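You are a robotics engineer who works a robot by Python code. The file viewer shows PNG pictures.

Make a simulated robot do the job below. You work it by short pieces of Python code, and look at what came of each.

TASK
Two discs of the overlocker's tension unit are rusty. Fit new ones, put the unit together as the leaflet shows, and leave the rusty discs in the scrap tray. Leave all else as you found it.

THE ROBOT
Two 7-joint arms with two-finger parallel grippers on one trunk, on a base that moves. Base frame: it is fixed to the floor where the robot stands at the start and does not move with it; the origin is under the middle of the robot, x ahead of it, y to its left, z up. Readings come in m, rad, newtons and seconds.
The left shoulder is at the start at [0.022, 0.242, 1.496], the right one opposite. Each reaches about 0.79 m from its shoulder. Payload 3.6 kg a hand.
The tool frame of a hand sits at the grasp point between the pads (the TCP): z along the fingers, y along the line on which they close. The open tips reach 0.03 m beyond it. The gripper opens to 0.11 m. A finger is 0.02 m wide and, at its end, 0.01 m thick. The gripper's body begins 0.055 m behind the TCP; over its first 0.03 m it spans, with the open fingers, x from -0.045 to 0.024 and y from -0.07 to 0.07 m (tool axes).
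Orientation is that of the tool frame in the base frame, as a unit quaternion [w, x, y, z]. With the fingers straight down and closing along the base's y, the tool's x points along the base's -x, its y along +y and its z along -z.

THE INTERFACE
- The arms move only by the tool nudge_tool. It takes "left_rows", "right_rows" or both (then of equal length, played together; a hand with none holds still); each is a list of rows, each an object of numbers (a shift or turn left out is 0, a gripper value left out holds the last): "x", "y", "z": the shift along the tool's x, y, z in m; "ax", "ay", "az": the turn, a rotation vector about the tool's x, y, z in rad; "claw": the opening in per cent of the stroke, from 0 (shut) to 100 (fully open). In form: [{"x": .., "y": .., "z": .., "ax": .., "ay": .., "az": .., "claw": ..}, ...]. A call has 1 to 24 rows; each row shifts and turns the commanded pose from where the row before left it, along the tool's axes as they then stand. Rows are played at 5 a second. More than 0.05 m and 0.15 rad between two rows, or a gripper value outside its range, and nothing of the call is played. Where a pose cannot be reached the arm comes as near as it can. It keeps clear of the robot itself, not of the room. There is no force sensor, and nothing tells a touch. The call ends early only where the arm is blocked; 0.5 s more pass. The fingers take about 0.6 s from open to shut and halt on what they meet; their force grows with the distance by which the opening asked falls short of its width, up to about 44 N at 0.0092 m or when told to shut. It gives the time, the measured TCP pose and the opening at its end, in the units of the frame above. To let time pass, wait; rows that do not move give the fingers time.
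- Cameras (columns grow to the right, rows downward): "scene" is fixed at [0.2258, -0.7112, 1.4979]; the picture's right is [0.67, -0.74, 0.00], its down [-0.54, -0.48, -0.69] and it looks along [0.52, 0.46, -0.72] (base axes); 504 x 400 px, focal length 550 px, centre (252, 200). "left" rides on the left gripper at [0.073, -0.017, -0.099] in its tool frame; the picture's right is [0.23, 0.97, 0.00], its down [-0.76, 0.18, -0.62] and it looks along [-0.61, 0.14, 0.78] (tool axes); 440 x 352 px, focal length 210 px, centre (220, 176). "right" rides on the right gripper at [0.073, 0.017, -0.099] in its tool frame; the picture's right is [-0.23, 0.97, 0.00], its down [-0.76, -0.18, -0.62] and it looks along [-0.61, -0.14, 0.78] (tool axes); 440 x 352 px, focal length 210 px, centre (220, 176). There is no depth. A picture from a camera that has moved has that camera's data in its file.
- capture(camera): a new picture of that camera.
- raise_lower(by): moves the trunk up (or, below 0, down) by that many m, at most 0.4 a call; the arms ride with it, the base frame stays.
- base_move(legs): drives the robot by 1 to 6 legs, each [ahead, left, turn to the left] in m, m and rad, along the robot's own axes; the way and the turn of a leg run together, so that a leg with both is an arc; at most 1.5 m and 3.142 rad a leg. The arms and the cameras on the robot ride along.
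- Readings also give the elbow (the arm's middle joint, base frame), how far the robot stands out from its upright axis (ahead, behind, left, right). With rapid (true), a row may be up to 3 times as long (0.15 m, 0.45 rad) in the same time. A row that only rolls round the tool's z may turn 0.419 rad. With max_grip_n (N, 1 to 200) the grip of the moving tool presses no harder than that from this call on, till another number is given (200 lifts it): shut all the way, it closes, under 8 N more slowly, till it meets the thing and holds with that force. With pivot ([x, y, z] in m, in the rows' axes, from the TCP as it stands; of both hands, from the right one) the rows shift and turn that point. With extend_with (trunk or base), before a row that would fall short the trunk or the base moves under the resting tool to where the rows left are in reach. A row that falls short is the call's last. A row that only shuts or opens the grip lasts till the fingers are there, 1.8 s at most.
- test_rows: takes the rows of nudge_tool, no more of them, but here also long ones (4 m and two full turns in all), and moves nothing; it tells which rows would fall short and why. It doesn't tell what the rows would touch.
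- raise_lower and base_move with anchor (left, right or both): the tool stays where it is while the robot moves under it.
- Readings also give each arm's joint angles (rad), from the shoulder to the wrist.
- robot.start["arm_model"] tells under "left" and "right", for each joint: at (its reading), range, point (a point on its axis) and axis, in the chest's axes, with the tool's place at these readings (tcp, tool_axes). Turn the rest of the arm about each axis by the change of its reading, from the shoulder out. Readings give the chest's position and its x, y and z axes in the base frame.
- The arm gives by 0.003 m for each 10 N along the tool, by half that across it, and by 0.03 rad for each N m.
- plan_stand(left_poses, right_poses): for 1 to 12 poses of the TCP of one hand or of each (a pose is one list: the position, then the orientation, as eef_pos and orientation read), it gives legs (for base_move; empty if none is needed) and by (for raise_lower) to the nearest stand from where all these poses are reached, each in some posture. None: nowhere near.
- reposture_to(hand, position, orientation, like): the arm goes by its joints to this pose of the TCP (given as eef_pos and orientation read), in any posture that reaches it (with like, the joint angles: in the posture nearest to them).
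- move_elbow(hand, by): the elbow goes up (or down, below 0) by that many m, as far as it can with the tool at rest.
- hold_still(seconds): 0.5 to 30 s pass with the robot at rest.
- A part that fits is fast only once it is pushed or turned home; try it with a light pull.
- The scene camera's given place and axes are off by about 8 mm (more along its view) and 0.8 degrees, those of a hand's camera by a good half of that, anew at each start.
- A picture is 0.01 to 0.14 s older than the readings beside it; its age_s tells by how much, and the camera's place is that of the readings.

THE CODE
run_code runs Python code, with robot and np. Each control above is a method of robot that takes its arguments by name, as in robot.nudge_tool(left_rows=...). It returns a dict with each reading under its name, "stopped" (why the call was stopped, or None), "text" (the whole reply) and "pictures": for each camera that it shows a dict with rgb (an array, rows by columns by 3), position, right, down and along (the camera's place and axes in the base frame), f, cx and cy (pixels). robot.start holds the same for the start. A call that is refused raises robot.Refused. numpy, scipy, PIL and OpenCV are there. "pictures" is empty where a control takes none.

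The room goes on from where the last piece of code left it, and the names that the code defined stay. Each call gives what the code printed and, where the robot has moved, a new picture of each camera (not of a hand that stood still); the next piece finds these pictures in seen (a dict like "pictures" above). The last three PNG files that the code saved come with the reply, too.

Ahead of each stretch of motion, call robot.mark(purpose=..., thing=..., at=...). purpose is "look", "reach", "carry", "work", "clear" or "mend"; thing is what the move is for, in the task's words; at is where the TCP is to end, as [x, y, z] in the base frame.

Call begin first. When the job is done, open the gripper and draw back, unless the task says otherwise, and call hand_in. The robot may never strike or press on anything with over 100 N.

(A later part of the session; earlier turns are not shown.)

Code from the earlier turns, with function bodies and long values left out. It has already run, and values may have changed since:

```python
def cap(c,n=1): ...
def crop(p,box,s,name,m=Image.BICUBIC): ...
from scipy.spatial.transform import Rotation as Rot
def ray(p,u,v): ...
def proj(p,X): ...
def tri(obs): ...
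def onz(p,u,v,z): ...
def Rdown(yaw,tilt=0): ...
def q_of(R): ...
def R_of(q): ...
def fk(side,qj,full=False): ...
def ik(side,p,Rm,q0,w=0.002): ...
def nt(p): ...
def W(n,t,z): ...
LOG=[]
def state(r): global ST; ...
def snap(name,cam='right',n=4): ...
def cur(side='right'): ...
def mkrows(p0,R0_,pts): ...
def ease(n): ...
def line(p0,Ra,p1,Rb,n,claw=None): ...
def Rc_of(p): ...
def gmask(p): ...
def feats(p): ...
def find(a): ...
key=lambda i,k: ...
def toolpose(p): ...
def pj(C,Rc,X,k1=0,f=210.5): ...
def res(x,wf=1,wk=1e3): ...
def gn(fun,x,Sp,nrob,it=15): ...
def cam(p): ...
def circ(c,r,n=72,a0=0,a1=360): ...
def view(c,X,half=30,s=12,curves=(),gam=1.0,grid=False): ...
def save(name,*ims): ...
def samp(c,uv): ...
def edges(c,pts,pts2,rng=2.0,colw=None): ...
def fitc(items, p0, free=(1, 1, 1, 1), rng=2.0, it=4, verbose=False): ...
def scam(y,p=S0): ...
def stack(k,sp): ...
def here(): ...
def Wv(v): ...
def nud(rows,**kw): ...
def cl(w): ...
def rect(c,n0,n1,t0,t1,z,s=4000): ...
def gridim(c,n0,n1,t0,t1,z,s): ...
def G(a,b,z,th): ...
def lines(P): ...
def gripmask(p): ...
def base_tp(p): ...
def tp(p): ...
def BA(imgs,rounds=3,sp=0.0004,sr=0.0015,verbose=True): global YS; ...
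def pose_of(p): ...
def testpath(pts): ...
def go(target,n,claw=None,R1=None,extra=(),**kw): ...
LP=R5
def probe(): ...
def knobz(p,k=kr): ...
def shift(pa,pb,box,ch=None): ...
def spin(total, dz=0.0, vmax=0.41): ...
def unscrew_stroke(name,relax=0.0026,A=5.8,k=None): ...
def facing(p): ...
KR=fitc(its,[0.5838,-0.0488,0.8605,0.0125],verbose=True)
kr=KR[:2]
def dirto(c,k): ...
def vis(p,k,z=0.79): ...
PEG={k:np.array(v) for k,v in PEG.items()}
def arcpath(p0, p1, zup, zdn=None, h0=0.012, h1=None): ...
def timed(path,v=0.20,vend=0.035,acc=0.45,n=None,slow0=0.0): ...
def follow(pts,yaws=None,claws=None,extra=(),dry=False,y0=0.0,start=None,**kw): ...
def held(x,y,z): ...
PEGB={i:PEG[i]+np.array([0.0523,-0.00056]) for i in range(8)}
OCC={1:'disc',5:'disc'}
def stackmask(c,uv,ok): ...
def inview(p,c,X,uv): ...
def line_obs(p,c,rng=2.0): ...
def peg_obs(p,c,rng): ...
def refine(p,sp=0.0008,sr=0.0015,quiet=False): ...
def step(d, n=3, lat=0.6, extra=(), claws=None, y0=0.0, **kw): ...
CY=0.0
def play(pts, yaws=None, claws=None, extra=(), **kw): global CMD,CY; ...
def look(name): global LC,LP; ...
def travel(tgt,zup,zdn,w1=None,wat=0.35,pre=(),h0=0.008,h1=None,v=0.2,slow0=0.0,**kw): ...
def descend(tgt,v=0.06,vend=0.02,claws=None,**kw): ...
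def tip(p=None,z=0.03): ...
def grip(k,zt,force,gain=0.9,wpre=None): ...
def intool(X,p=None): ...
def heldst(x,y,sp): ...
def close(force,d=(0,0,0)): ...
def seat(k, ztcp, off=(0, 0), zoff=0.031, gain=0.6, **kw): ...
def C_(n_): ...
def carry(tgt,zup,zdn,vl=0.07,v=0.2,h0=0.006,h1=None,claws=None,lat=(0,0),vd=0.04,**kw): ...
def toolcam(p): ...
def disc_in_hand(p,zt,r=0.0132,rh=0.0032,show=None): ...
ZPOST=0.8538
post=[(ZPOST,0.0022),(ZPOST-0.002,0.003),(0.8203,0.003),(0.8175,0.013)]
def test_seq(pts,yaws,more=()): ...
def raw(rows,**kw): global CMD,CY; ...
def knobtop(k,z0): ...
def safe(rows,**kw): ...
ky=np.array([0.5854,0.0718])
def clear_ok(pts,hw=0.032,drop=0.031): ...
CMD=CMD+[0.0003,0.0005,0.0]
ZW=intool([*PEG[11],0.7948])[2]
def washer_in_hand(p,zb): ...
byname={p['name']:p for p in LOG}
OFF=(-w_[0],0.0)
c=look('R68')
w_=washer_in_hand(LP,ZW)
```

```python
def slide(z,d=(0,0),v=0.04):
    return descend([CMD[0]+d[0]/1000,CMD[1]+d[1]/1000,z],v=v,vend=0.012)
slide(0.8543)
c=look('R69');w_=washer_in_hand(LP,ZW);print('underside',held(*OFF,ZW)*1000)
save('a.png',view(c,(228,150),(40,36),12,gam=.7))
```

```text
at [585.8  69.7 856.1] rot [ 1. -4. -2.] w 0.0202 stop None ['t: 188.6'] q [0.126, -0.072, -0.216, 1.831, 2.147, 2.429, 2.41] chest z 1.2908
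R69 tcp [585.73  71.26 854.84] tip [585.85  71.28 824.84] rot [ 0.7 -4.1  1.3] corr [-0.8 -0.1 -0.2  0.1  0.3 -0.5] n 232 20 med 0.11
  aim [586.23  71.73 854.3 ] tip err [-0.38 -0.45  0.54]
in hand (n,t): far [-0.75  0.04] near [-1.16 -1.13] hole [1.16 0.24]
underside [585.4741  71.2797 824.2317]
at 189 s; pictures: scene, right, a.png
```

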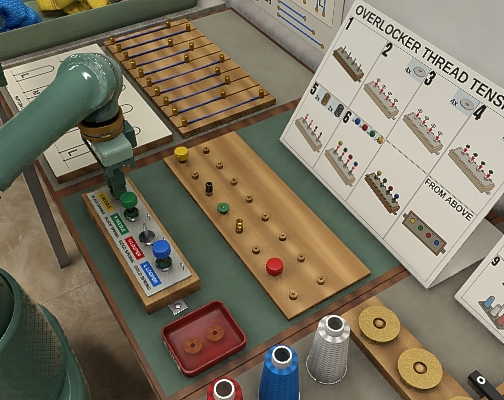

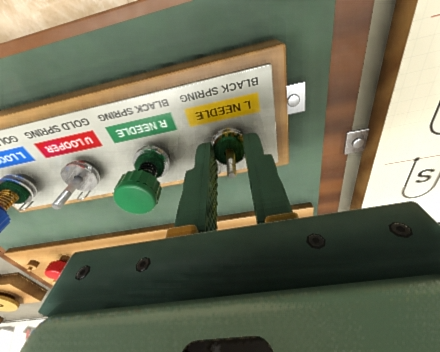

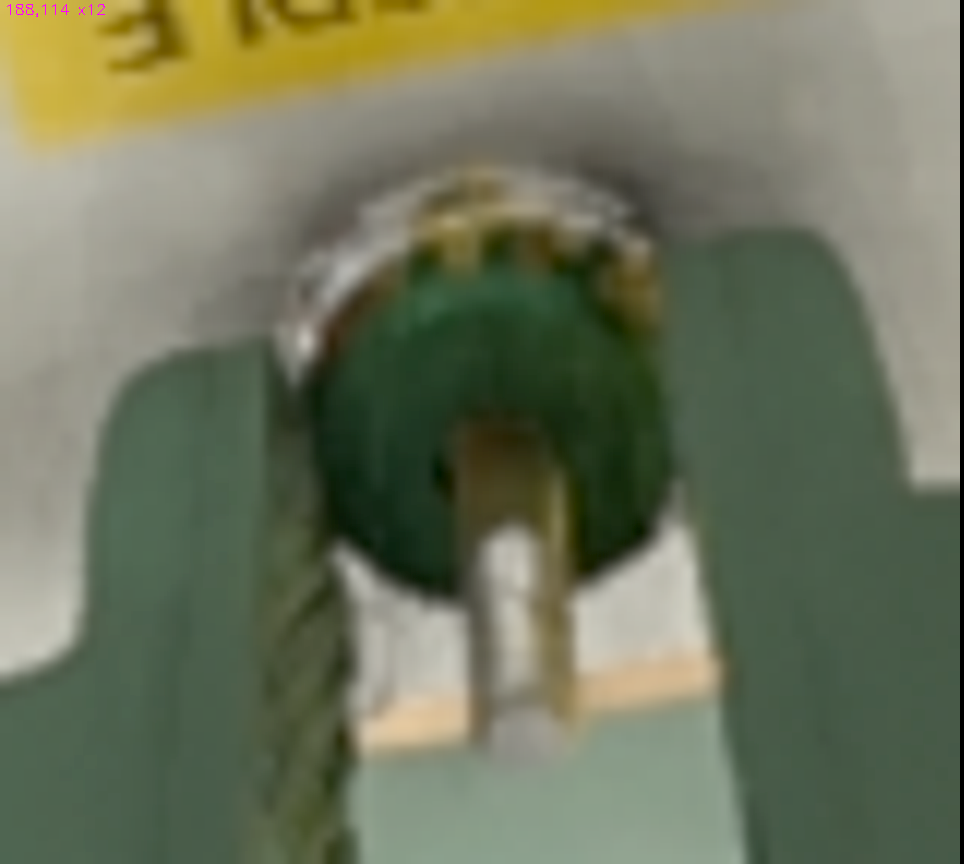

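```python
robot.mark(purpose='clear',thing='green washer on the yellow post',at=W(*ky,0.89).tolist())
play([CMD+[0,0,0.0005],CMD+[0,0,0.0005]],claws=[None,cl(0.028)])
robot.mark(purpose='reach',thing='green washer for the red post',at=W(*PEG[3],0.8263).tolist())
pts=carry([PEG[3][0]-0.0003,PEG[3][1]+0.0003,0.8262],0.895,0.855,vl=0.1,h0=0.016,h1=0.90,dry=True)
P0=[p_ for p_ in pts if p_[2]>0.8];print(pts.round(3));clear_ok(pts,hw=0.027)
play(pts)
c=look('R70')
WF=fitc([(c,-75,75)],[*PEG[3],0.799,0.0106],(1,1,0,0),rng=2);WN=fitc([(c,110,250)],[*PEG[3],0.7948,0.0106],(1,1,0,0),rng=2);print('washer',WF*1000,WN*1000)
save('a.png',view(c,[*PEG[3],0.7985],(45,30),12,[circ(WF[:3],WF[3])],gam=.7))
```

```text
at [584.6  69.1 855.3] rot [ 1. -4. -2.] w 0.0282 stop None ['t: 189.2'] q [0.122, -0.072, -0.216, 1.833, 2.147, 2.429, 2.41] chest z 1.2907
[[ 0.586  0.072  0.864]
 [ 0.586  0.072  0.881]
 [ 0.59   0.069  0.899]
 [ 0.617  0.048  0.902]
 [ 0.648  0.024  0.899]
 [ 0.679  0.     0.893]
 [ 0.708 -0.022  0.882]
 [ 0.726 -0.036  0.867]
 [ 0.73  -0.039  0.854]
 [ 0.73  -0.039  0.847]
 [ 0.73  -0.039  0.839]
 [ 0.73  -0.039  0.831]
 [ 0.73  -0.039  0.826]]
clearance 0.0104
at [729.4 -41.3 827.2] rot [ 1. -4. -2.] w 0.0282 stop None ['t: 192.1'] q [0.585, -0.052, 0.176, 1.121, 2.36, 1.979, 2.356] chest z 1.2908
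R70 tcp [730.18 -40.04 826.1 ] tip [730.24 -40.02 796.1 ] rot [ 0.5 -1.9  0.8] corr [ 0.8 -0.8 -0.6  0.9  0.6  0.6] n 36 146 med 0.1
  aim [729.7 -39.1 826.2] tip err [ 0.54 -0.92 -0.1 ]
washer [730.0262 -39.1336 799.      10.6   ] [730.3879 -39.1008 794.8     10.6   ]
at 192 s; pictures: scene, right, a.png
```

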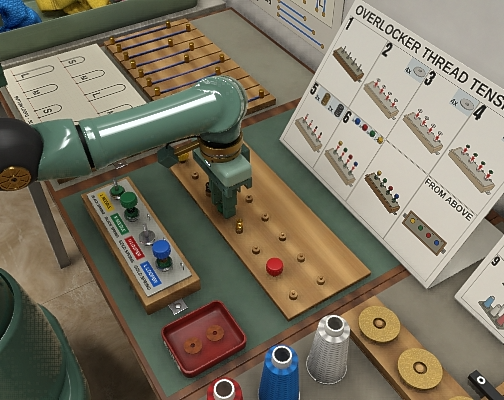

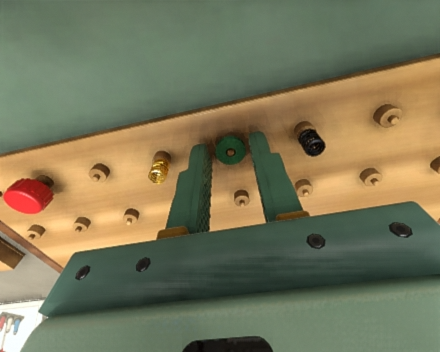

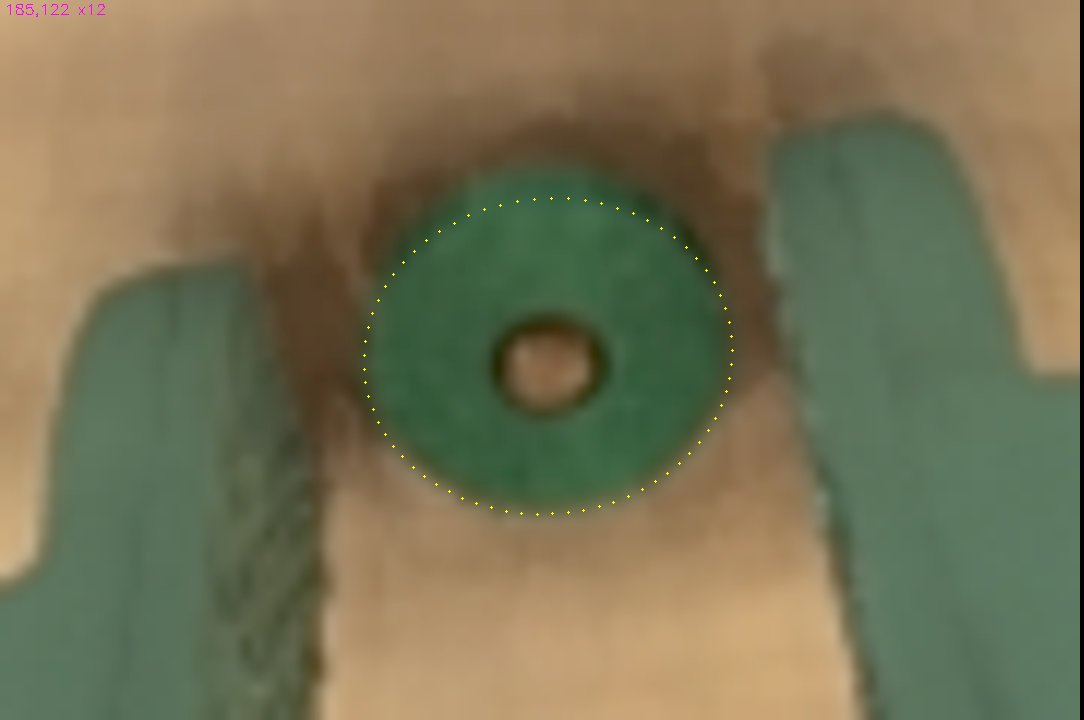

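```python
close(15,(0,0.5,0))
c=look('R71');ZW=intool([*PEG[3],0.7948])[2];print('bottom at',ZW);w_=washer_in_hand(LP,ZW)
assert 0.019<ST['right_gripper_width']<0.0215
del OCC[3];CMD=CMD+[0.0,-0.0004,0]
robot.mark(purpose='carry',thing='green washer onto the red post',at=W(*kr,0.855).tolist())
carry([kr[0]-w_[0]+0.0003,kr[1],ZPOST+0.0028+ZW],0.84,0.896,vl=0.05,h0=0.012,h1=0.91)
c=look('R72');w_=washer_in_hand(LP,ZW);OFF=(-w_[0],0.0)
print('underside',held(*OFF,ZW)*1000,'post',kr*1000)
save('a.png',view(c,(228,140),(30,36),11,gam=.7),view(c,(228,140),(30,36),11,stack(kr,post[:2]+[(0.8238,0.0131)])+heldst(*OFF,[(ZW-0.0042,0.0106),(ZW-0.0042,0.0035)]),gam=.7))
```

```text
at [728.2 -39.8 828.9] rot [ 0. -2.  0.] w 0.0205 stop None ['t: 193.5'] q [0.583, -0.052, 0.175, 1.127, 2.356, 1.986, 2.354] chest z 1.2908
R71 tcp [729.64 -39.47 826.92] tip [729.68 -39.45 796.92] rot [ 0.6 -1.3  0.6] corr [ 1.3 -0.7 -0.5  0.1  0.8  1.3] n 36 144 med 0.1
  aim [729.7 -38.6 826.2] tip err [-0.02 -0.85  0.72]
bottom at 0.03212405852674354
in hand (n,t): far [0.51 0.02] near [ 0.92 -0.22] hole [-0.63  0.21]
9 rows
at [584.2 -49.1 891. ] rot [ 0. -2.  0.] w 0.0205 stop None ['t: 195.6'] q [0.133, 0.19, -0.035, 1.96, 2.224, 2.679, 2.126] chest z 1.2908
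R72 tcp [583.83 -48.89 890.37] tip [583.88 -48.85 860.37] rot [ 1.2 -1.7  0.1] corr [ 0.7 -1.2 -0.2 -0.   0.  -0.6] n 277 40 med 0.1
  aim [583.78 -48.85 888.72] tip err [ 0.09 -0.    1.64]
in hand (n,t): far [0.37 0.01] near [ 1.05 -0.22] hole [-1.47  0.28]
underside [584.5899 -48.8511 858.2459] post [584.1976 -48.8528]
at 196 s; pictures: scene, right, a.png
```

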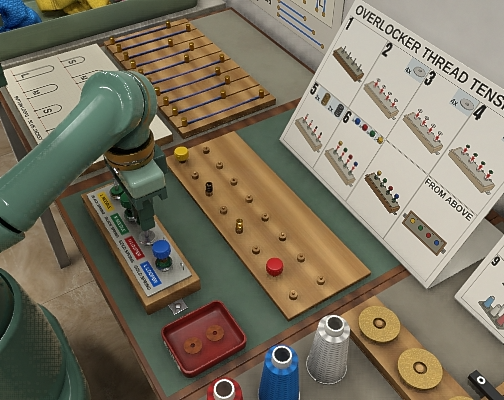

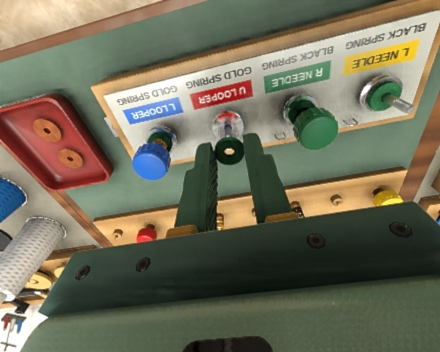

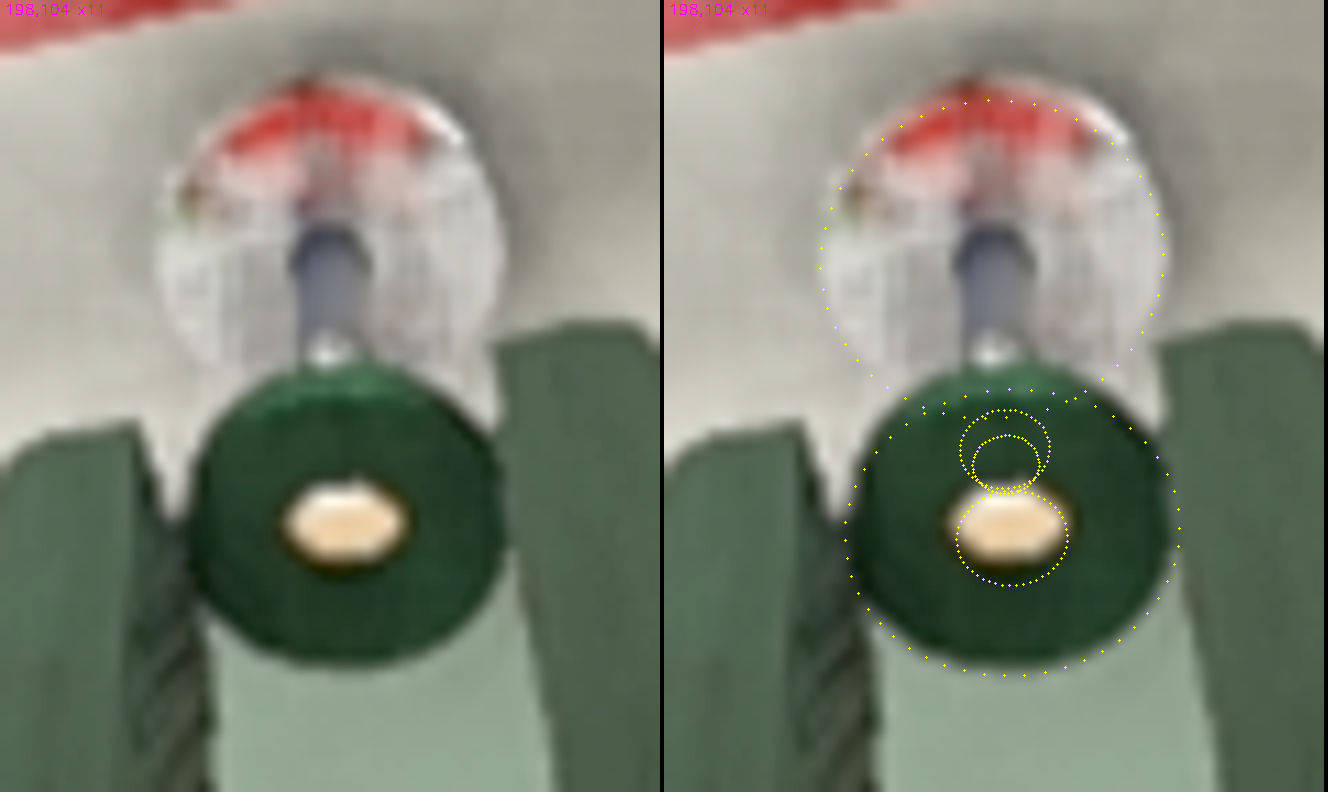

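```python
seat(kr,CMD[2]-0.0082,OFF,ZW,gain=0.6,v=0.02)
c=look('R73');w_=washer_in_hand(LP,ZW);u=held(*OFF,ZW);print('underside',u*1000)
ims=[view(c,(228,145),(30,30),11,gam=.7)]
if u[2]<0.8513 and abs(w_[0]+OFF[0])<0.0004:
    slide(0.8238+ZW-0.001)
    c=look('R74');print('underside',held(*OFF,ZW)*1000);ims.append(view(c,(228,150),(30,32),11,gam=.7))
save('a.png',*ims)
```

```text
miss [-0.39 -0.  ]
at [583.9 -50.7 884. ] rot [ 1. -6.  0.] w 0.0205 stop None ['t: 196.5'] q [0.122, 0.157, -0.007, 1.946, 2.229, 2.627, 2.128] chest z 1.291
R73 tcp [583.64 -49.93 883.85] tip [583.81 -49.92 853.85] rot [ 0.5 -5.7  0.2] corr [ 0.  -1.5 -1.  -0.7  0.3  0.5] n 268 37 med 0.1
  aim [583.55 -48.85 880.52] tip err [ 0.26 -1.06  3.33]
in hand (n,t): far [0.4  0.02] near [ 0.97 -0.21] hole [-1.48  0.19]
underside [584.5281 -49.9159 851.7345]
at 197 s; pictures: scene, right, a.png
```

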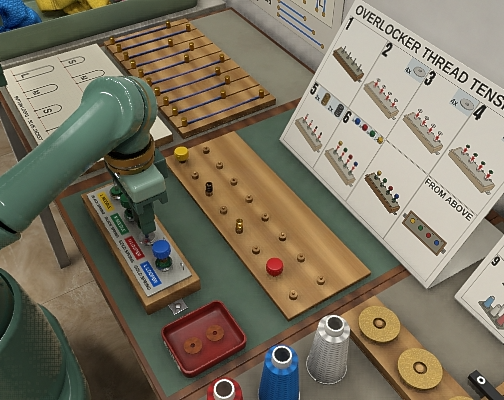

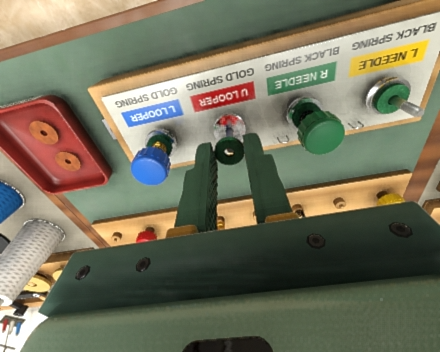

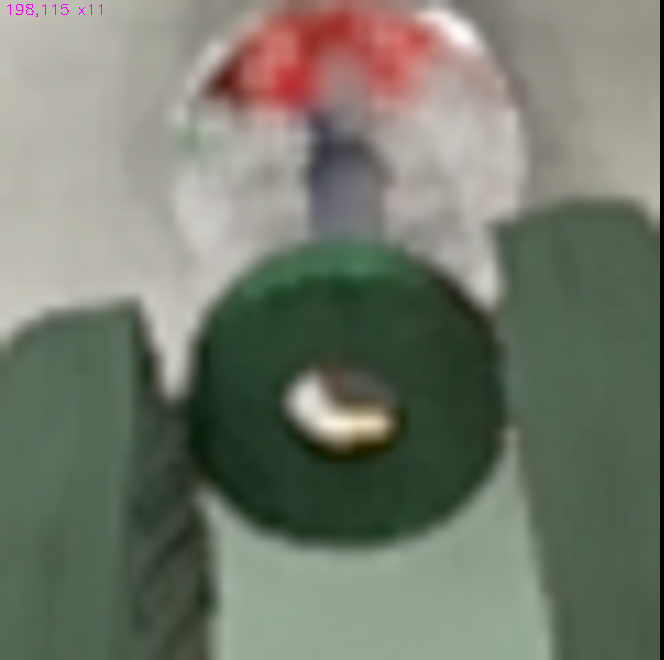

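```python
play([CMD+[0,0.0008,0],CMD+[0,0.0008,-0.0012],CMD+[0,0.0008,-0.0025]])
c=look('R74');w_=washer_in_hand(LP,ZW);u=held(*OFF,ZW);print('underside',u*1000)
save('a.png',view(c,(228,145),(30,30),11,gam=.7))
```

```text
at [583.5 -49.6 878.1] rot [ 1. -4.  0.] w 0.0205 stop None ['t: 197.4'] q [0.117, 0.138, 0.0, 1.934, 2.229, 2.597, 2.133] chest z 1.2908
R74 tcp [583.54 -48.69 878.33] tip [583.66 -48.71 848.33] rot [-0.5 -4.  -0.1] corr [-0.1 -0.2 -0.7  0.8  0.3  1.4] n 261 20 med 0.1
  aim [583.55 -48.05 878.02] tip err [ 0.11 -0.66  0.3 ]
in hand (n,t): far [ 0.39 -0.03] near [ 0.98 -0.27] hole [ 1.43 -0.44]
underside [584.3766 -48.7124 846.2077]
at 197 s; pictures: scene, right, a.png
```

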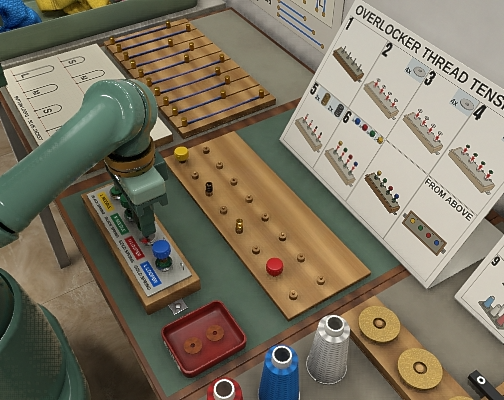

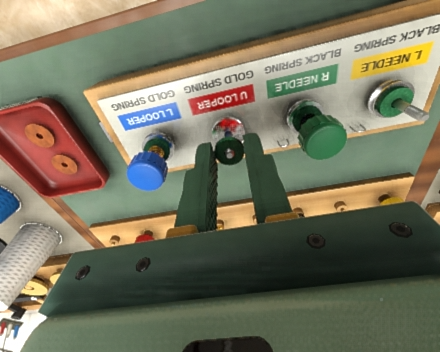

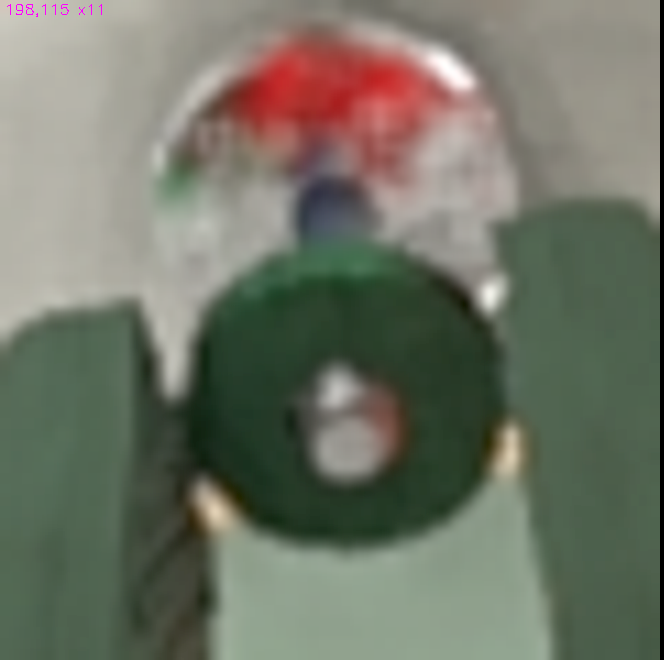

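```python
slide(0.8552,(0,-0.2))
c=look('R75');u=held(*OFF,ZW);print('underside',u*1000);im=view(c,(228,150),(30,32),11,gam=.7)
assert u[2]<0.8255
robot.mark(purpose='clear',thing='green washer on the red post',at=W(*kr,0.89).tolist())
play([CMD+[0,0,0.0003],CMD+[0,0,0.0003]],claws=[None,cl(0.028)])
robot.mark(purpose='reach',thing='gold spring',at=W(0.7303,-0.0909,0.8292).tolist())
pts=carry([0.7300,-0.0906,0.8294],0.895,0.857,vl=0.1,h0=0.012,h1=0.90,dry=True);clear_ok(pts,hw=0.027)
play(pts,claws=[None]*4+[cl(0.022)]*(len(pts)-4))
c=look('R76')
save('a.png',im,view(c,[*PEG[4],0.803],(30,32),11,stack(PEG[4],[(0.7948,0.006),(0.8113,0.006)]),gam=.7))
```

```text
at [582.9 -48.9 857.6] rot [-1. -8.  0.] w 0.0205 stop None ['t: 198.5'] q [0.099, 0.056, 0.058, 1.881, 2.251, 2.452, 2.154] chest z 1.2908
R75 tcp [583.47 -48.65 856.75] tip [583.65 -48.69 826.75] rot [-1.1 -6.1  0.5] corr [ 1.  -1.5 -0.1 -0.5  2.1 -0.2] n 231 0 med 0.1
  aim [583.55 -48.25 855.2 ] tip err [ 0.1  -0.43  1.55]
underside [584.3717 -48.6882 824.6347]
at [581.9 -49.7 856.3] rot [-1. -4.  0.] w 0.0283 stop None ['t: 199.2'] q [0.096, 0.056, 0.059, 1.883, 2.251, 2.452, 2.152] chest z 1.2908
clearance 0.0174
at [730.1 -91.2 831.1] rot [ 4. -3. -2.] w 0.0222 stop None ['t: 202.1'] q [0.606, 0.016, 0.255, 1.103, 2.377, 1.988, 2.255] chest z 1.2903
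R76 tcp [730.11 -91.22 830.39] tip [730.19 -91.04 800.39] rot [ 5.8 -2.7 -0.8] corr [ 0.6  0.2 -0.3  0.5 -0.3  1.5] n 39 154 med 0.1
  aim [730.  -90.6 829.4] tip err [ 0.19 -0.44  0.99]
at 202 s; pictures: scene, right, a.png
```

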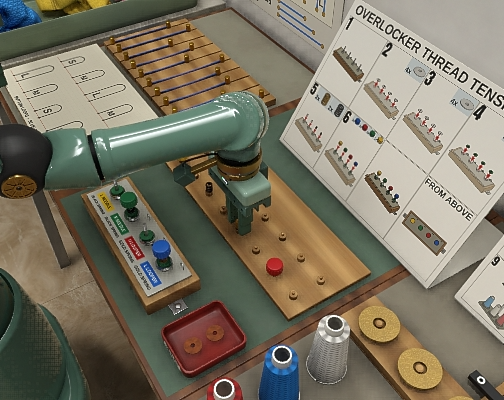

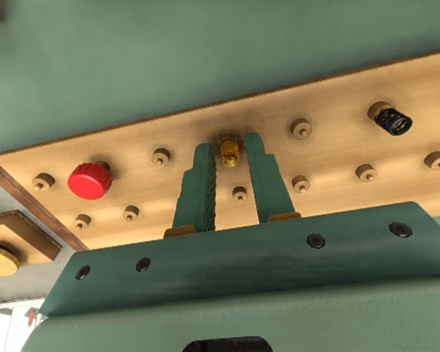

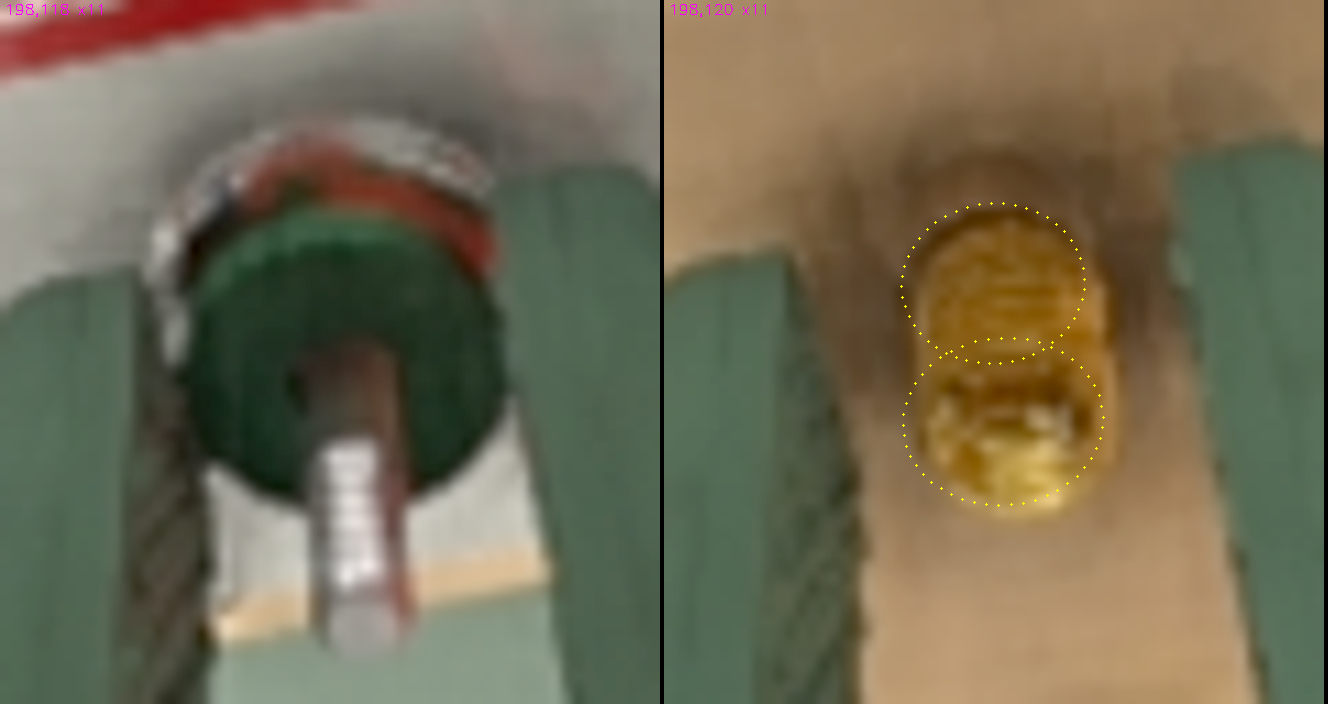

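```python
close(10,(0,0.1,-0.6))
c=look('R77');ZS=intool([*PEG[4],0.7948])[2];print('bottom at',ZS)
def spring_in_hand(p,zb,L=0.0165):
    tc=toolcam(p);f=fitc([(tc,-60,60)],[0,0,-(zb-L),0.006],(1,1,0,0),rng=2);print('spring top (n,t)',(f[:2]*1000).round(2));return f[:2]
s_=spring_in_hand(LP,ZS)
byname={p['name']:p for p in LOG}
print('ref');spring_in_hand(byname['R24'],0.0344);spring_in_hand(byname['R49'],0.034)
im=view(c,(228,148),(26,28),12,heldst(-s_[0],s_[1],[(ZS,0.006),(ZS-0.0165,0.006)]),gam=.7)
assert 0.011<ST['right_gripper_width']<0.0135
del OCC[4]
robot.mark(purpose='carry',thing='gold spring onto the red post',at=W(*kr,0.862).tolist())
carry([kr[0]-0.0002,kr[1]+0.0004,ZPOST+0.002+ZS],0.845,0.899,vl=0.05,h0=0.012,h1=0.915)
c=look('R78');s2=spring_in_hand(LP,ZS)
print('underside',held(-s2[0],0,ZS)*1000,'post',kr*1000)
save('a.png',im,view(c,(228,140),(30,36),11,stack(kr,post[:2])+heldst(-s2[0],0,[(ZS,0.006),(ZS-0.0165,0.006)]),gam=.7))
```

```text
at [729.8 -92.9 829.6] rot [ 4. -1. -2.] w 0.0122 stop None ['t: 203.4'] q [0.609, 0.016, 0.258, 1.093, 2.377, 1.977, 2.257] chest z 1.2903
R77 tcp [730.93 -91.9  828.87] tip [730.97 -91.74 798.87] rot [ 5.2 -1.4 -0.2] corr [ 1.2 -1.1 -0.4  1.3 -0.2 -0.2] n 40 147 med 0.11
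  aim [730.  -90.5 828.8] tip err [ 0.97 -1.24  0.07]
bottom at 0.03406952620817066
spring top (n,t) [ 0.14 -0.19]
ref
spring top (n,t) [-0.23  0.01]
spring top (n,t) [0.01 0.14]
10 rows
at [582.  -49.4 889.8] rot [ 4. -1. -2.] w 0.0122 stop None ['t: 205.8'] q [0.129, 0.173, -0.019, 1.963, 2.199, 2.69, 2.096] chest z 1.2906
R78 tcp [582.76 -48.6  889.84] tip [582.81 -48.42 859.84] rot [ 6.2 -1.6 -0.3] corr [ 0.  -0.6  0.4  0.7  1.6  1.4] n 280 40 med 0.1
  aim [584.   -48.45 889.87] tip err [-1.19  0.04 -0.03]
spring top (n,t) [ 0.03 -0.1 ]
underside [582.8467 -48.3913 855.7681] post [584.1976 -48.8528]
at 206 s; pictures: scene, right, a.png
```

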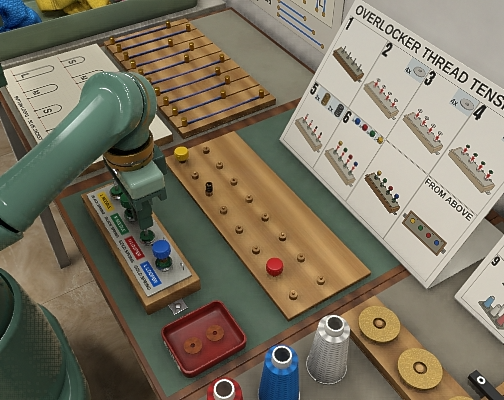

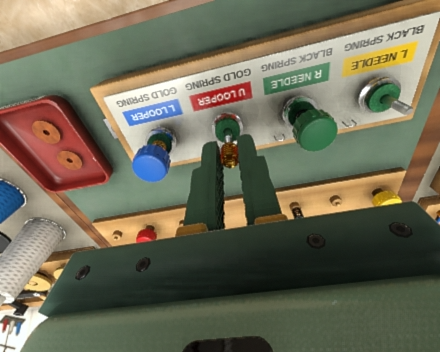

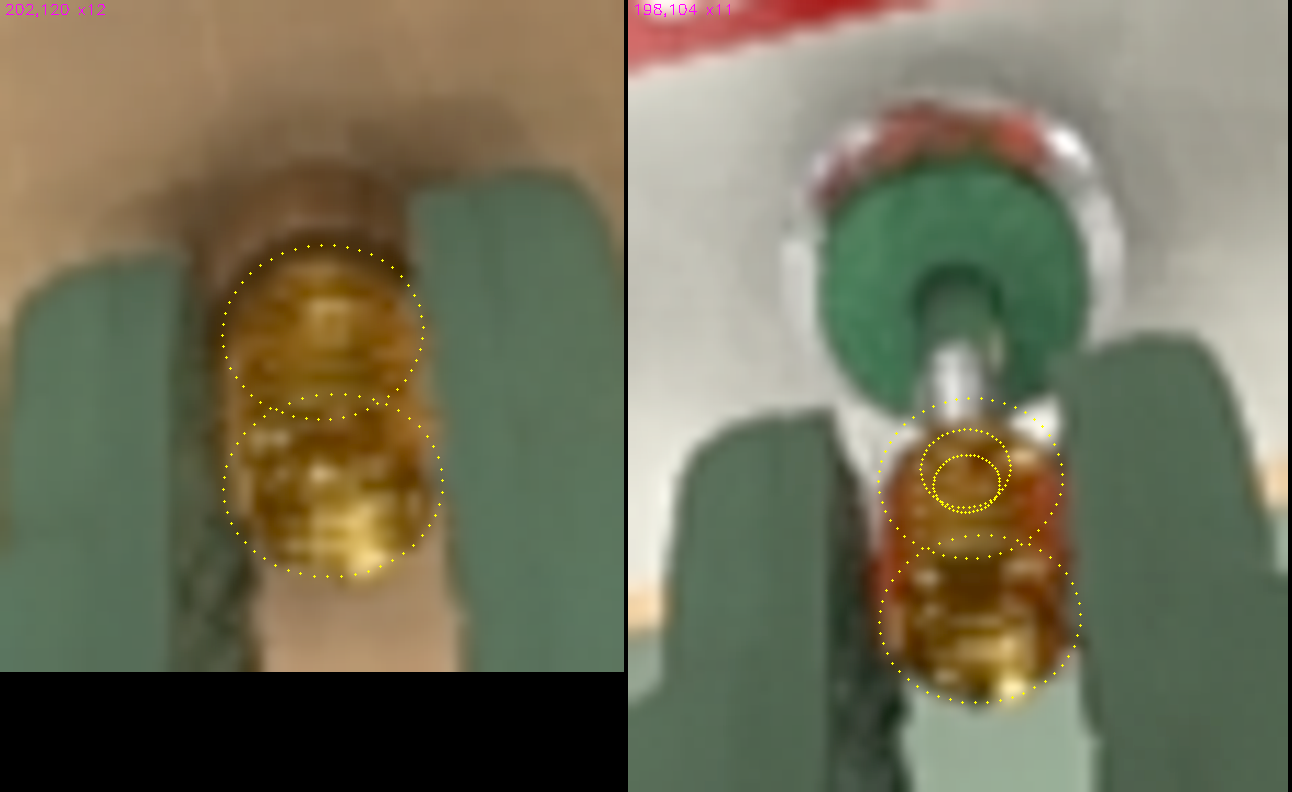

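```python
OFF=(0.0001,0.0)
seat(kr,CMD[2]-0.0075,OFF,ZS,gain=0.55,v=0.02)
c=look('R79');s3=spring_in_hand(LP,ZS);u=held(*OFF,ZS);print('underside',u*1000)
ims=[view(c,(228,145),(30,30),11,gam=.7)]
if u[2]<0.8503 and abs(s3[0]-s2[0])<0.0005:
    slide(0.8275+ZS-0.001,(kr-u[:2])*400)
    c=look('R80');spring_in_hand(LP,ZS);print('underside',held(*OFF,ZS)*1000);ims.append(view(c,(228,150),(30,32),11,gam=.7))
save('a.png',*ims)
```

```text
miss [ 1.48 -0.46]
at [584.6 -50.5 884. ] rot [ 4. -1. -2.] w 0.0122 stop None ['t: 206.7'] q [0.126, 0.143, 0.0, 1.943, 2.203, 2.644, 2.101] chest z 1.2906
R79 tcp [584.36 -48.23 883.6 ] tip [584.38 -48.07 853.6 ] rot [ 5.3 -0.7 -0.5] corr [-0.3 -0.1 -0.4  0.7 -0.1  0.7] n 273 38 med 0.1
  aim [584.81 -48.71 882.37] tip err [-0.43  0.63  1.23]
spring top (n,t) [ 0.08 -0.35]
underside [584.2876 -48.0528 849.5321]
at [583.4 -50.6 861.9] rot [ 4. -1. -2.] w 0.0122 stop None ['t: 207.9'] q [0.106, 0.058, 0.066, 1.888, 2.227, 2.494, 2.117] chest z 1.2906
R80 tcp [583.62 -49.97 861.11] tip [583.64 -49.81 831.11] rot [ 5.5 -0.7 -0.9] corr [ 0.2  0.1 -0.3 -0.   0.4  0.5] n 241 0 med 0.1
  aim [584.78 -49.03 860.57] tip err [-1.14 -0.78  0.54]
spring top (n,t) [-1.11 -0.22]
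underside [583.5405 -49.7858 827.0445]
at 208 s; pictures: scene, right, a.png
```

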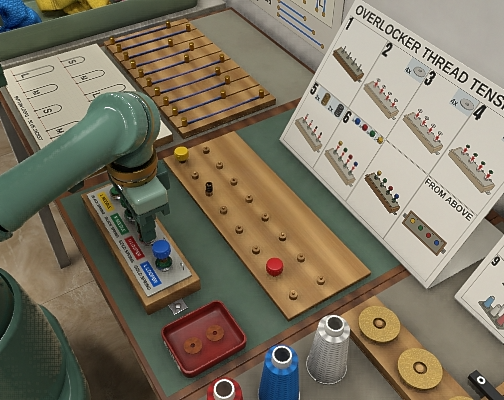

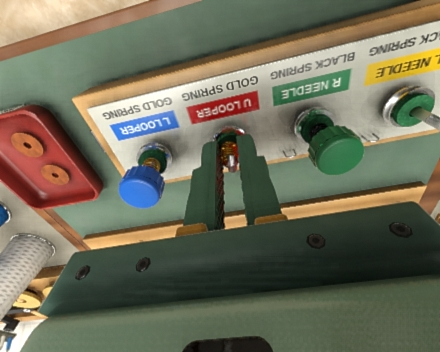

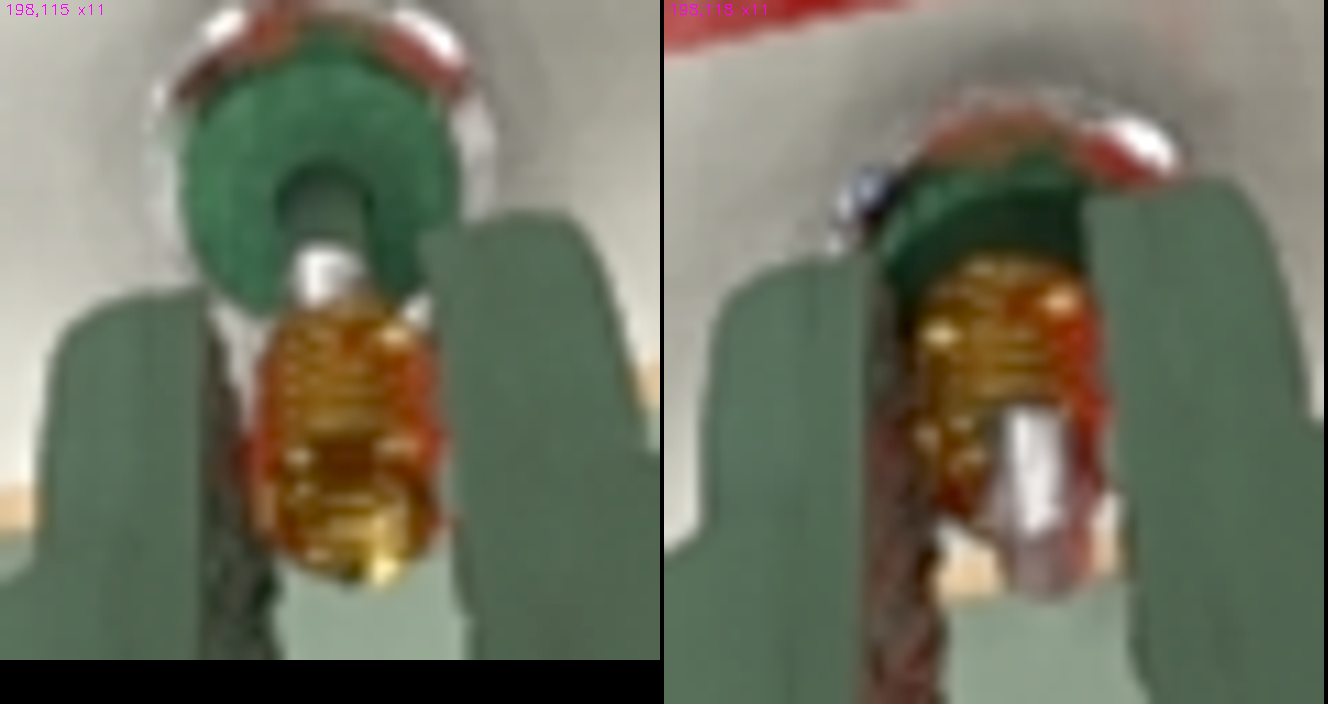

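```python
robot.mark(purpose='clear',thing='gold spring on the red post',at=W(*kr,0.89).tolist())
play([CMD+[0,0,0.0]],claws=[cl(0.022)])
robot.mark(purpose='reach',thing='black spring',at=W(0.7318,0.0133,0.829).tolist())
def play_tilt(pts,rv,yaws=None,claws=None,**kw):
    # as play, with a small lean (about n,t) taken out half way
    global CMD,CY
    rows=follow(np.array(pts,float),yaws,claws,(),dry=True,y0=CY,start=CMD)
    ks=[i for i,r_ in enumerate(rows) if abs(r_.get('az',0))<0.1];k=ks[len(ks)//2]
    y=CY if yaws is None else yaws[k];v=Rot.from_euler('z',-y).apply([rv[0],rv[1],0]);rows[k]['ax']=float(-v[0]);rows[k]['ay']=float(v[1])
    r=nud(rows,**kw);CMD=np.array(pts[-1],float);CY=CY if yaws is None else yaws[-1];return r
pts=carry([0.7318,0.0136,0.8290],0.896,0.857,vl=0.1,h0=0.014,h1=0.905,dry=True);clear_ok(pts,hw=0.024)
play_tilt(pts,(-0.0045,0.001))
c=look('R81')
f=fitc([(c,-60,60)],[0.7318,0.0133,0.8113,0.006],(1,1,0,0));print(f*1000)
save('a.png',view(c,[*PEG[2],0.803],(30,32),11,stack(f,[(0.7948,0.006),(0.8113,0.006)]),gam=.7))
```

```text
at [583.8 -50.7 861.6] rot [ 4. -1. -2.] w 0.0218 stop None ['t: 208.5'] q [0.108, 0.056, 0.066, 1.885, 2.227, 2.492, 2.117] chest z 1.2906
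clearance 0.018
at [730.   11.5 830.3] rot [-0.  2. -2.] w 0.0218 stop None ['t: 211.2'] q [0.59, -0.143, 0.14, 1.121, 2.292, 1.988, 2.426] chest z 1.2904
R81 tcp [731.52  12.54 829.58] tip [731.45  12.54 799.58] rot [ 0.1  2.3 -0.9] corr [ 1.3 -0.5 -0.7 -0.2  0.6  0.8] n 50 182 med 0.1
  aim [731.8  13.6 829. ] tip err [-0.35 -1.06  0.58]
[731.7322  13.3003 811.3      6.    ]
at 211 s; pictures: scene, right, a.png
```

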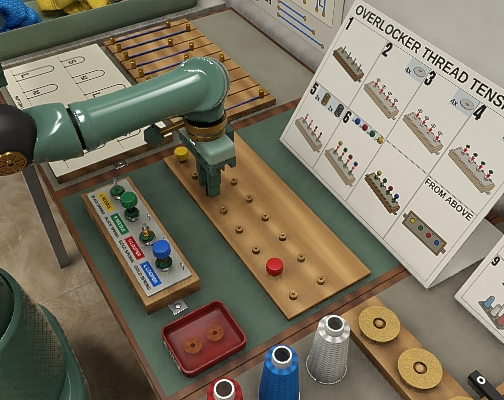

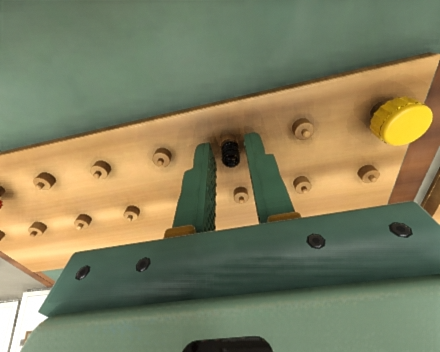

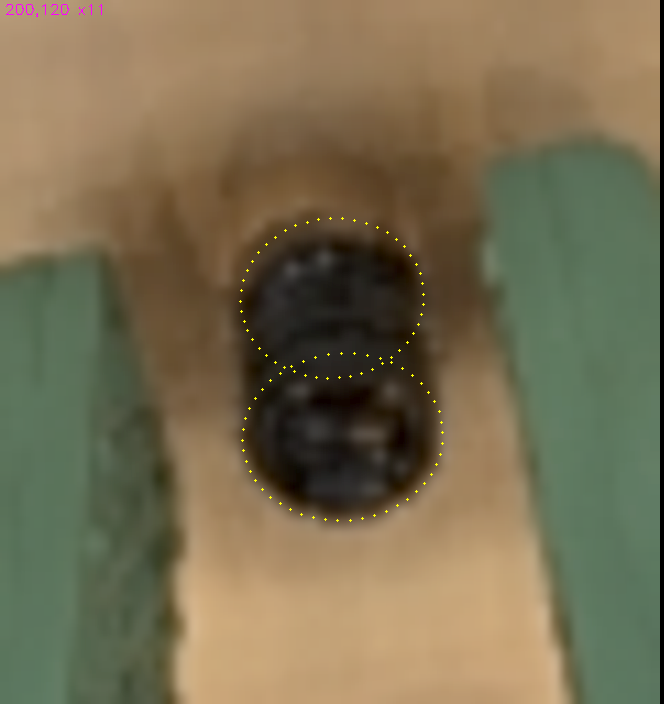

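```python
close(10,(0.1,0.4,-0.3))
c=look('R82');ZS=intool([*PEG[2],0.7948])[2];print('bottom at',ZS);s_=spring_in_hand(LP,ZS)
assert 0.011<ST['right_gripper_width']<0.0135
del OCC[2];CMD=CMD+[0,-0.0005,0]
robot.mark(purpose='carry',thing='black spring onto the yellow post',at=W(*ky,0.862).tolist())
pts=carry([ky[0]-s_[0]+0.0003,ky[1],ZPOST+0.002+ZS],0.845,0.899,vl=0.05,h0=0.014,h1=0.92,dry=True);clear_ok(pts,hw=0.018,drop=0.035)
play(pts)
c=look('R83');s2=spring_in_hand(LP,ZS);OFF=(-s2[0],0)
print('underside',held(*OFF,ZS)*1000,'post',ky*1000)
save('a.png',view(c,(228,140),(30,36),11,stack(ky,post[:2])+heldst(-s2[0],0,[(ZS,0.006),(ZS-0.0165,0.006)]),gam=.6))
```

```text
at [732.6  12.9 831.1] rot [-6. -3. -4.] w 0.0124 stop None ['t: 212.7'] q [0.59, -0.147, 0.14, 1.119, 2.29, 1.979, 2.431] chest z 1.2904
R82 tcp [732.29  13.37 829.36] tip [732.34  13.27 799.36] rot [-3.5 -1.7 -0.9] corr [-0.2 -0.8  0.2  0.9 -0.1  1. ] n 50 180 med 0.1
  aim [731.9  14.  828.7] tip err [ 0.44 -0.73  0.66]
bottom at 0.03455745890599477
spring top (n,t) [-0.37 -0.04]
clearance 0.0252
at [585.   70.4 890.1] rot [-6. -1. -4.] w 0.0124 stop None ['t: 215.3'] q [0.171, -0.017, -0.276, 1.92, 1.979, 2.723, 2.253] chest z 1.2907
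R83 tcp [584.32  72.45 890.01] tip [584.35  72.32 860.01] rot [-4.4 -1.2 -0.1] corr [-0.6 -0.5 -1.2  1.7  1.4 -0.3] n 286 60 med 0.1
  aim [586.07  71.8  890.36] tip err [-1.72  0.52 -0.35]
spring top (n,t) [-0.44  0.  ]
underside [583.9159  72.3015 855.449 ] post [585.4  71.8]
at 215 s; pictures: scene, right, a.png
```

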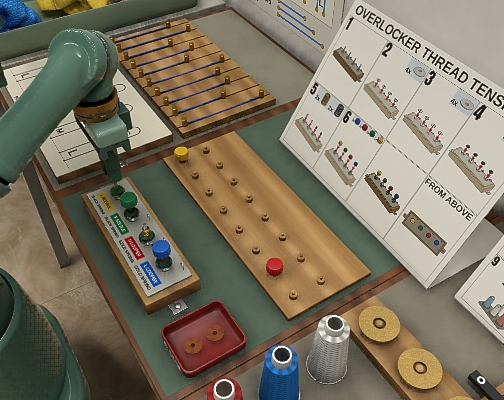

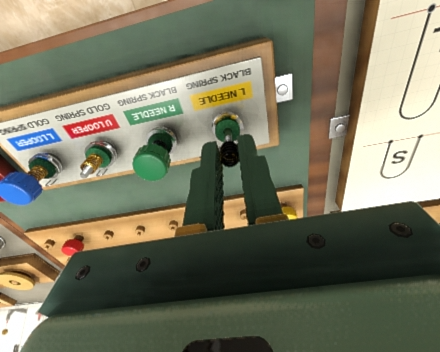

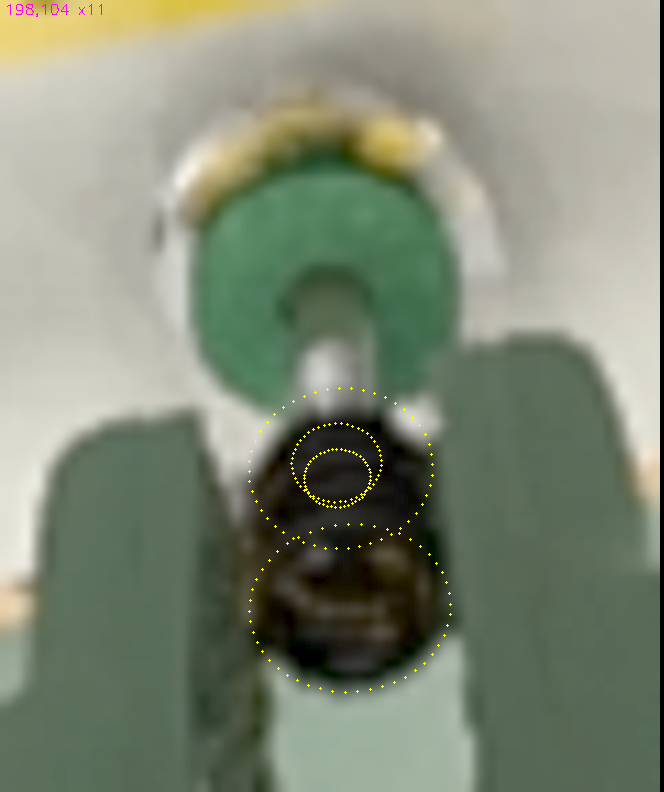

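```python
seat(ky,CMD[2]-0.0072,OFF,ZS,gain=0.45,v=0.02)
c=look('R84');s3=spring_in_hand(LP,ZS);u=held(*OFF,ZS);print('underside',u*1000)
ims=[view(c,(228,145),(30,30),11,gam=.6)]
if u[2]<0.8503 and abs(s3[0]-s2[0])<0.0005:
    slide(0.8275+ZS-0.001,(ky-u[:2])*300)
    c=look('R85');print('underside',held(*OFF,ZS)*1000);ims.append(view(c,(228,150),(30,32),11,gam=.6))
save('a.png',*ims)
```

```text
miss [ 1.48 -0.5 ]
at [585.9  70.5 883.1] rot [-4. -1. -4.] w 0.0124 stop None ['t: 216.0'] q [0.159, -0.049, -0.248, 1.899, 2.002, 2.653, 2.272] chest z 1.2907
R84 tcp [585.59  72.19 882.95] tip [585.6   72.1  852.95] rot [-3.1 -0.6 -0.3] corr [ 0.2 -0.4 -1.   0.2  0.6 -0.2] n 276 56 med 0.1
  aim [586.74  71.57 883.16] tip err [-1.13  0.52 -0.21]
spring top (n,t) [-0.41 -0.04]
underside [585.1637  72.0842 848.3917]
at [585.2  69.9 861.1] rot [-4. -3. -4.] w 0.0124 stop None ['t: 217.3'] q [0.127, -0.082, -0.209, 1.848, 2.1, 2.475, 2.367] chest z 1.2908
R85 tcp [585.38  70.65 860.98] tip [585.46  70.57 830.98] rot [-2.5 -2.4 -0.4] corr [-0.   0.1 -0.6  1.5  0.9  1. ] n 245 20 med 0.11
  aim [586.81  71.49 861.06] tip err [-1.35 -0.91 -0.08]
underside [585.0265  70.5634 826.4219]
at 217 s; pictures: scene, right, a.png
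```

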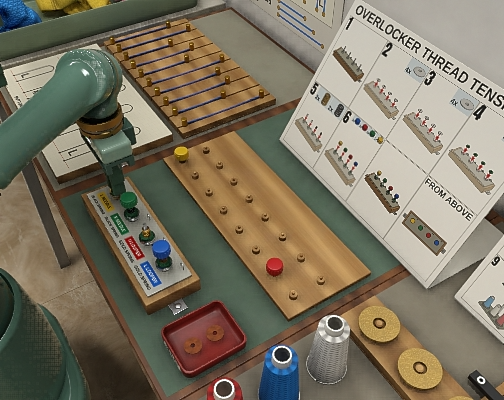

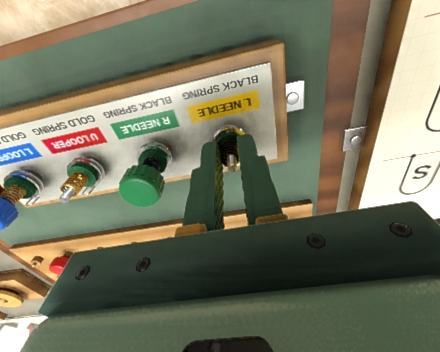

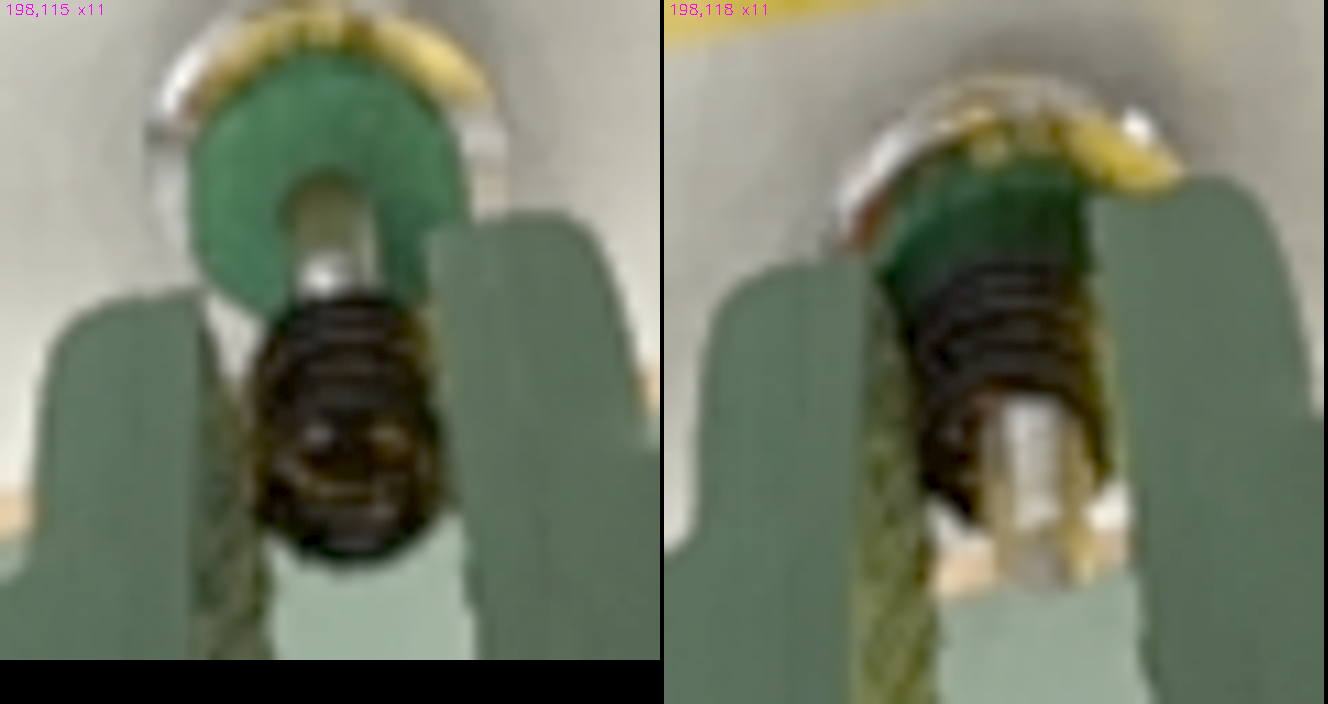

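```python
robot.mark(purpose='clear',thing='black spring on the yellow post',at=W(*ky,0.89).tolist())
play([CMD+[0,0,0.0]],claws=[cl(0.024)])
CMD=CMD+[-0.0007,0,0]
robot.mark(purpose='reach',thing='yellow knob',at=W(0.7321,0.1183,0.8315).tolist())
pts=carry([0.7315,0.1180,0.8312],0.893,0.857,vl=0.1,h0=0.008,h1=0.90,dry=True)
play_tilt(pts,(0.003,0.001),claws=[None]*3+[cl(0.035)]*(len(pts)-3))
c=look('R86')
f=fitc([(c,-70,70)],[0.7321,0.1183,0.8122,KR[3]],(1,1,0,0));print(f*1000)
save('a.png',view(c,[*PEG[0],0.806],(45,34),11,stack(f,[(0.8122,KR[3])]),gam=.7))
```

```text
at [585.6  68.  862.6] rot [-4. -3. -4.] w 0.0236 stop None ['t: 217.8'] q [0.126, -0.082, -0.208, 1.848, 2.101, 2.473, 2.365] chest z 1.2908
at [731.9 117.  832.4] rot [-3.  4.  0.] w 0.0347 stop None ['t: 220.5'] q [0.635, -0.281, 0.016, 0.99, 2.279, 1.913, 2.667] chest z 1.2906
R86 tcp [733.22 118.31 831.06] tip [733.12 118.32 801.06] rot [ 0.5  3.2 -1.3] corr [ 0.1 -0.  -1.  -1.9 -0.7  1.1] n 41 144 med 0.1
  aim [731.5 118.  831.2] tip err [ 1.62  0.32 -0.14]
[732.5714 118.1973 812.2     12.3355]
at 221 s; pictures: scene, right, a.png
```

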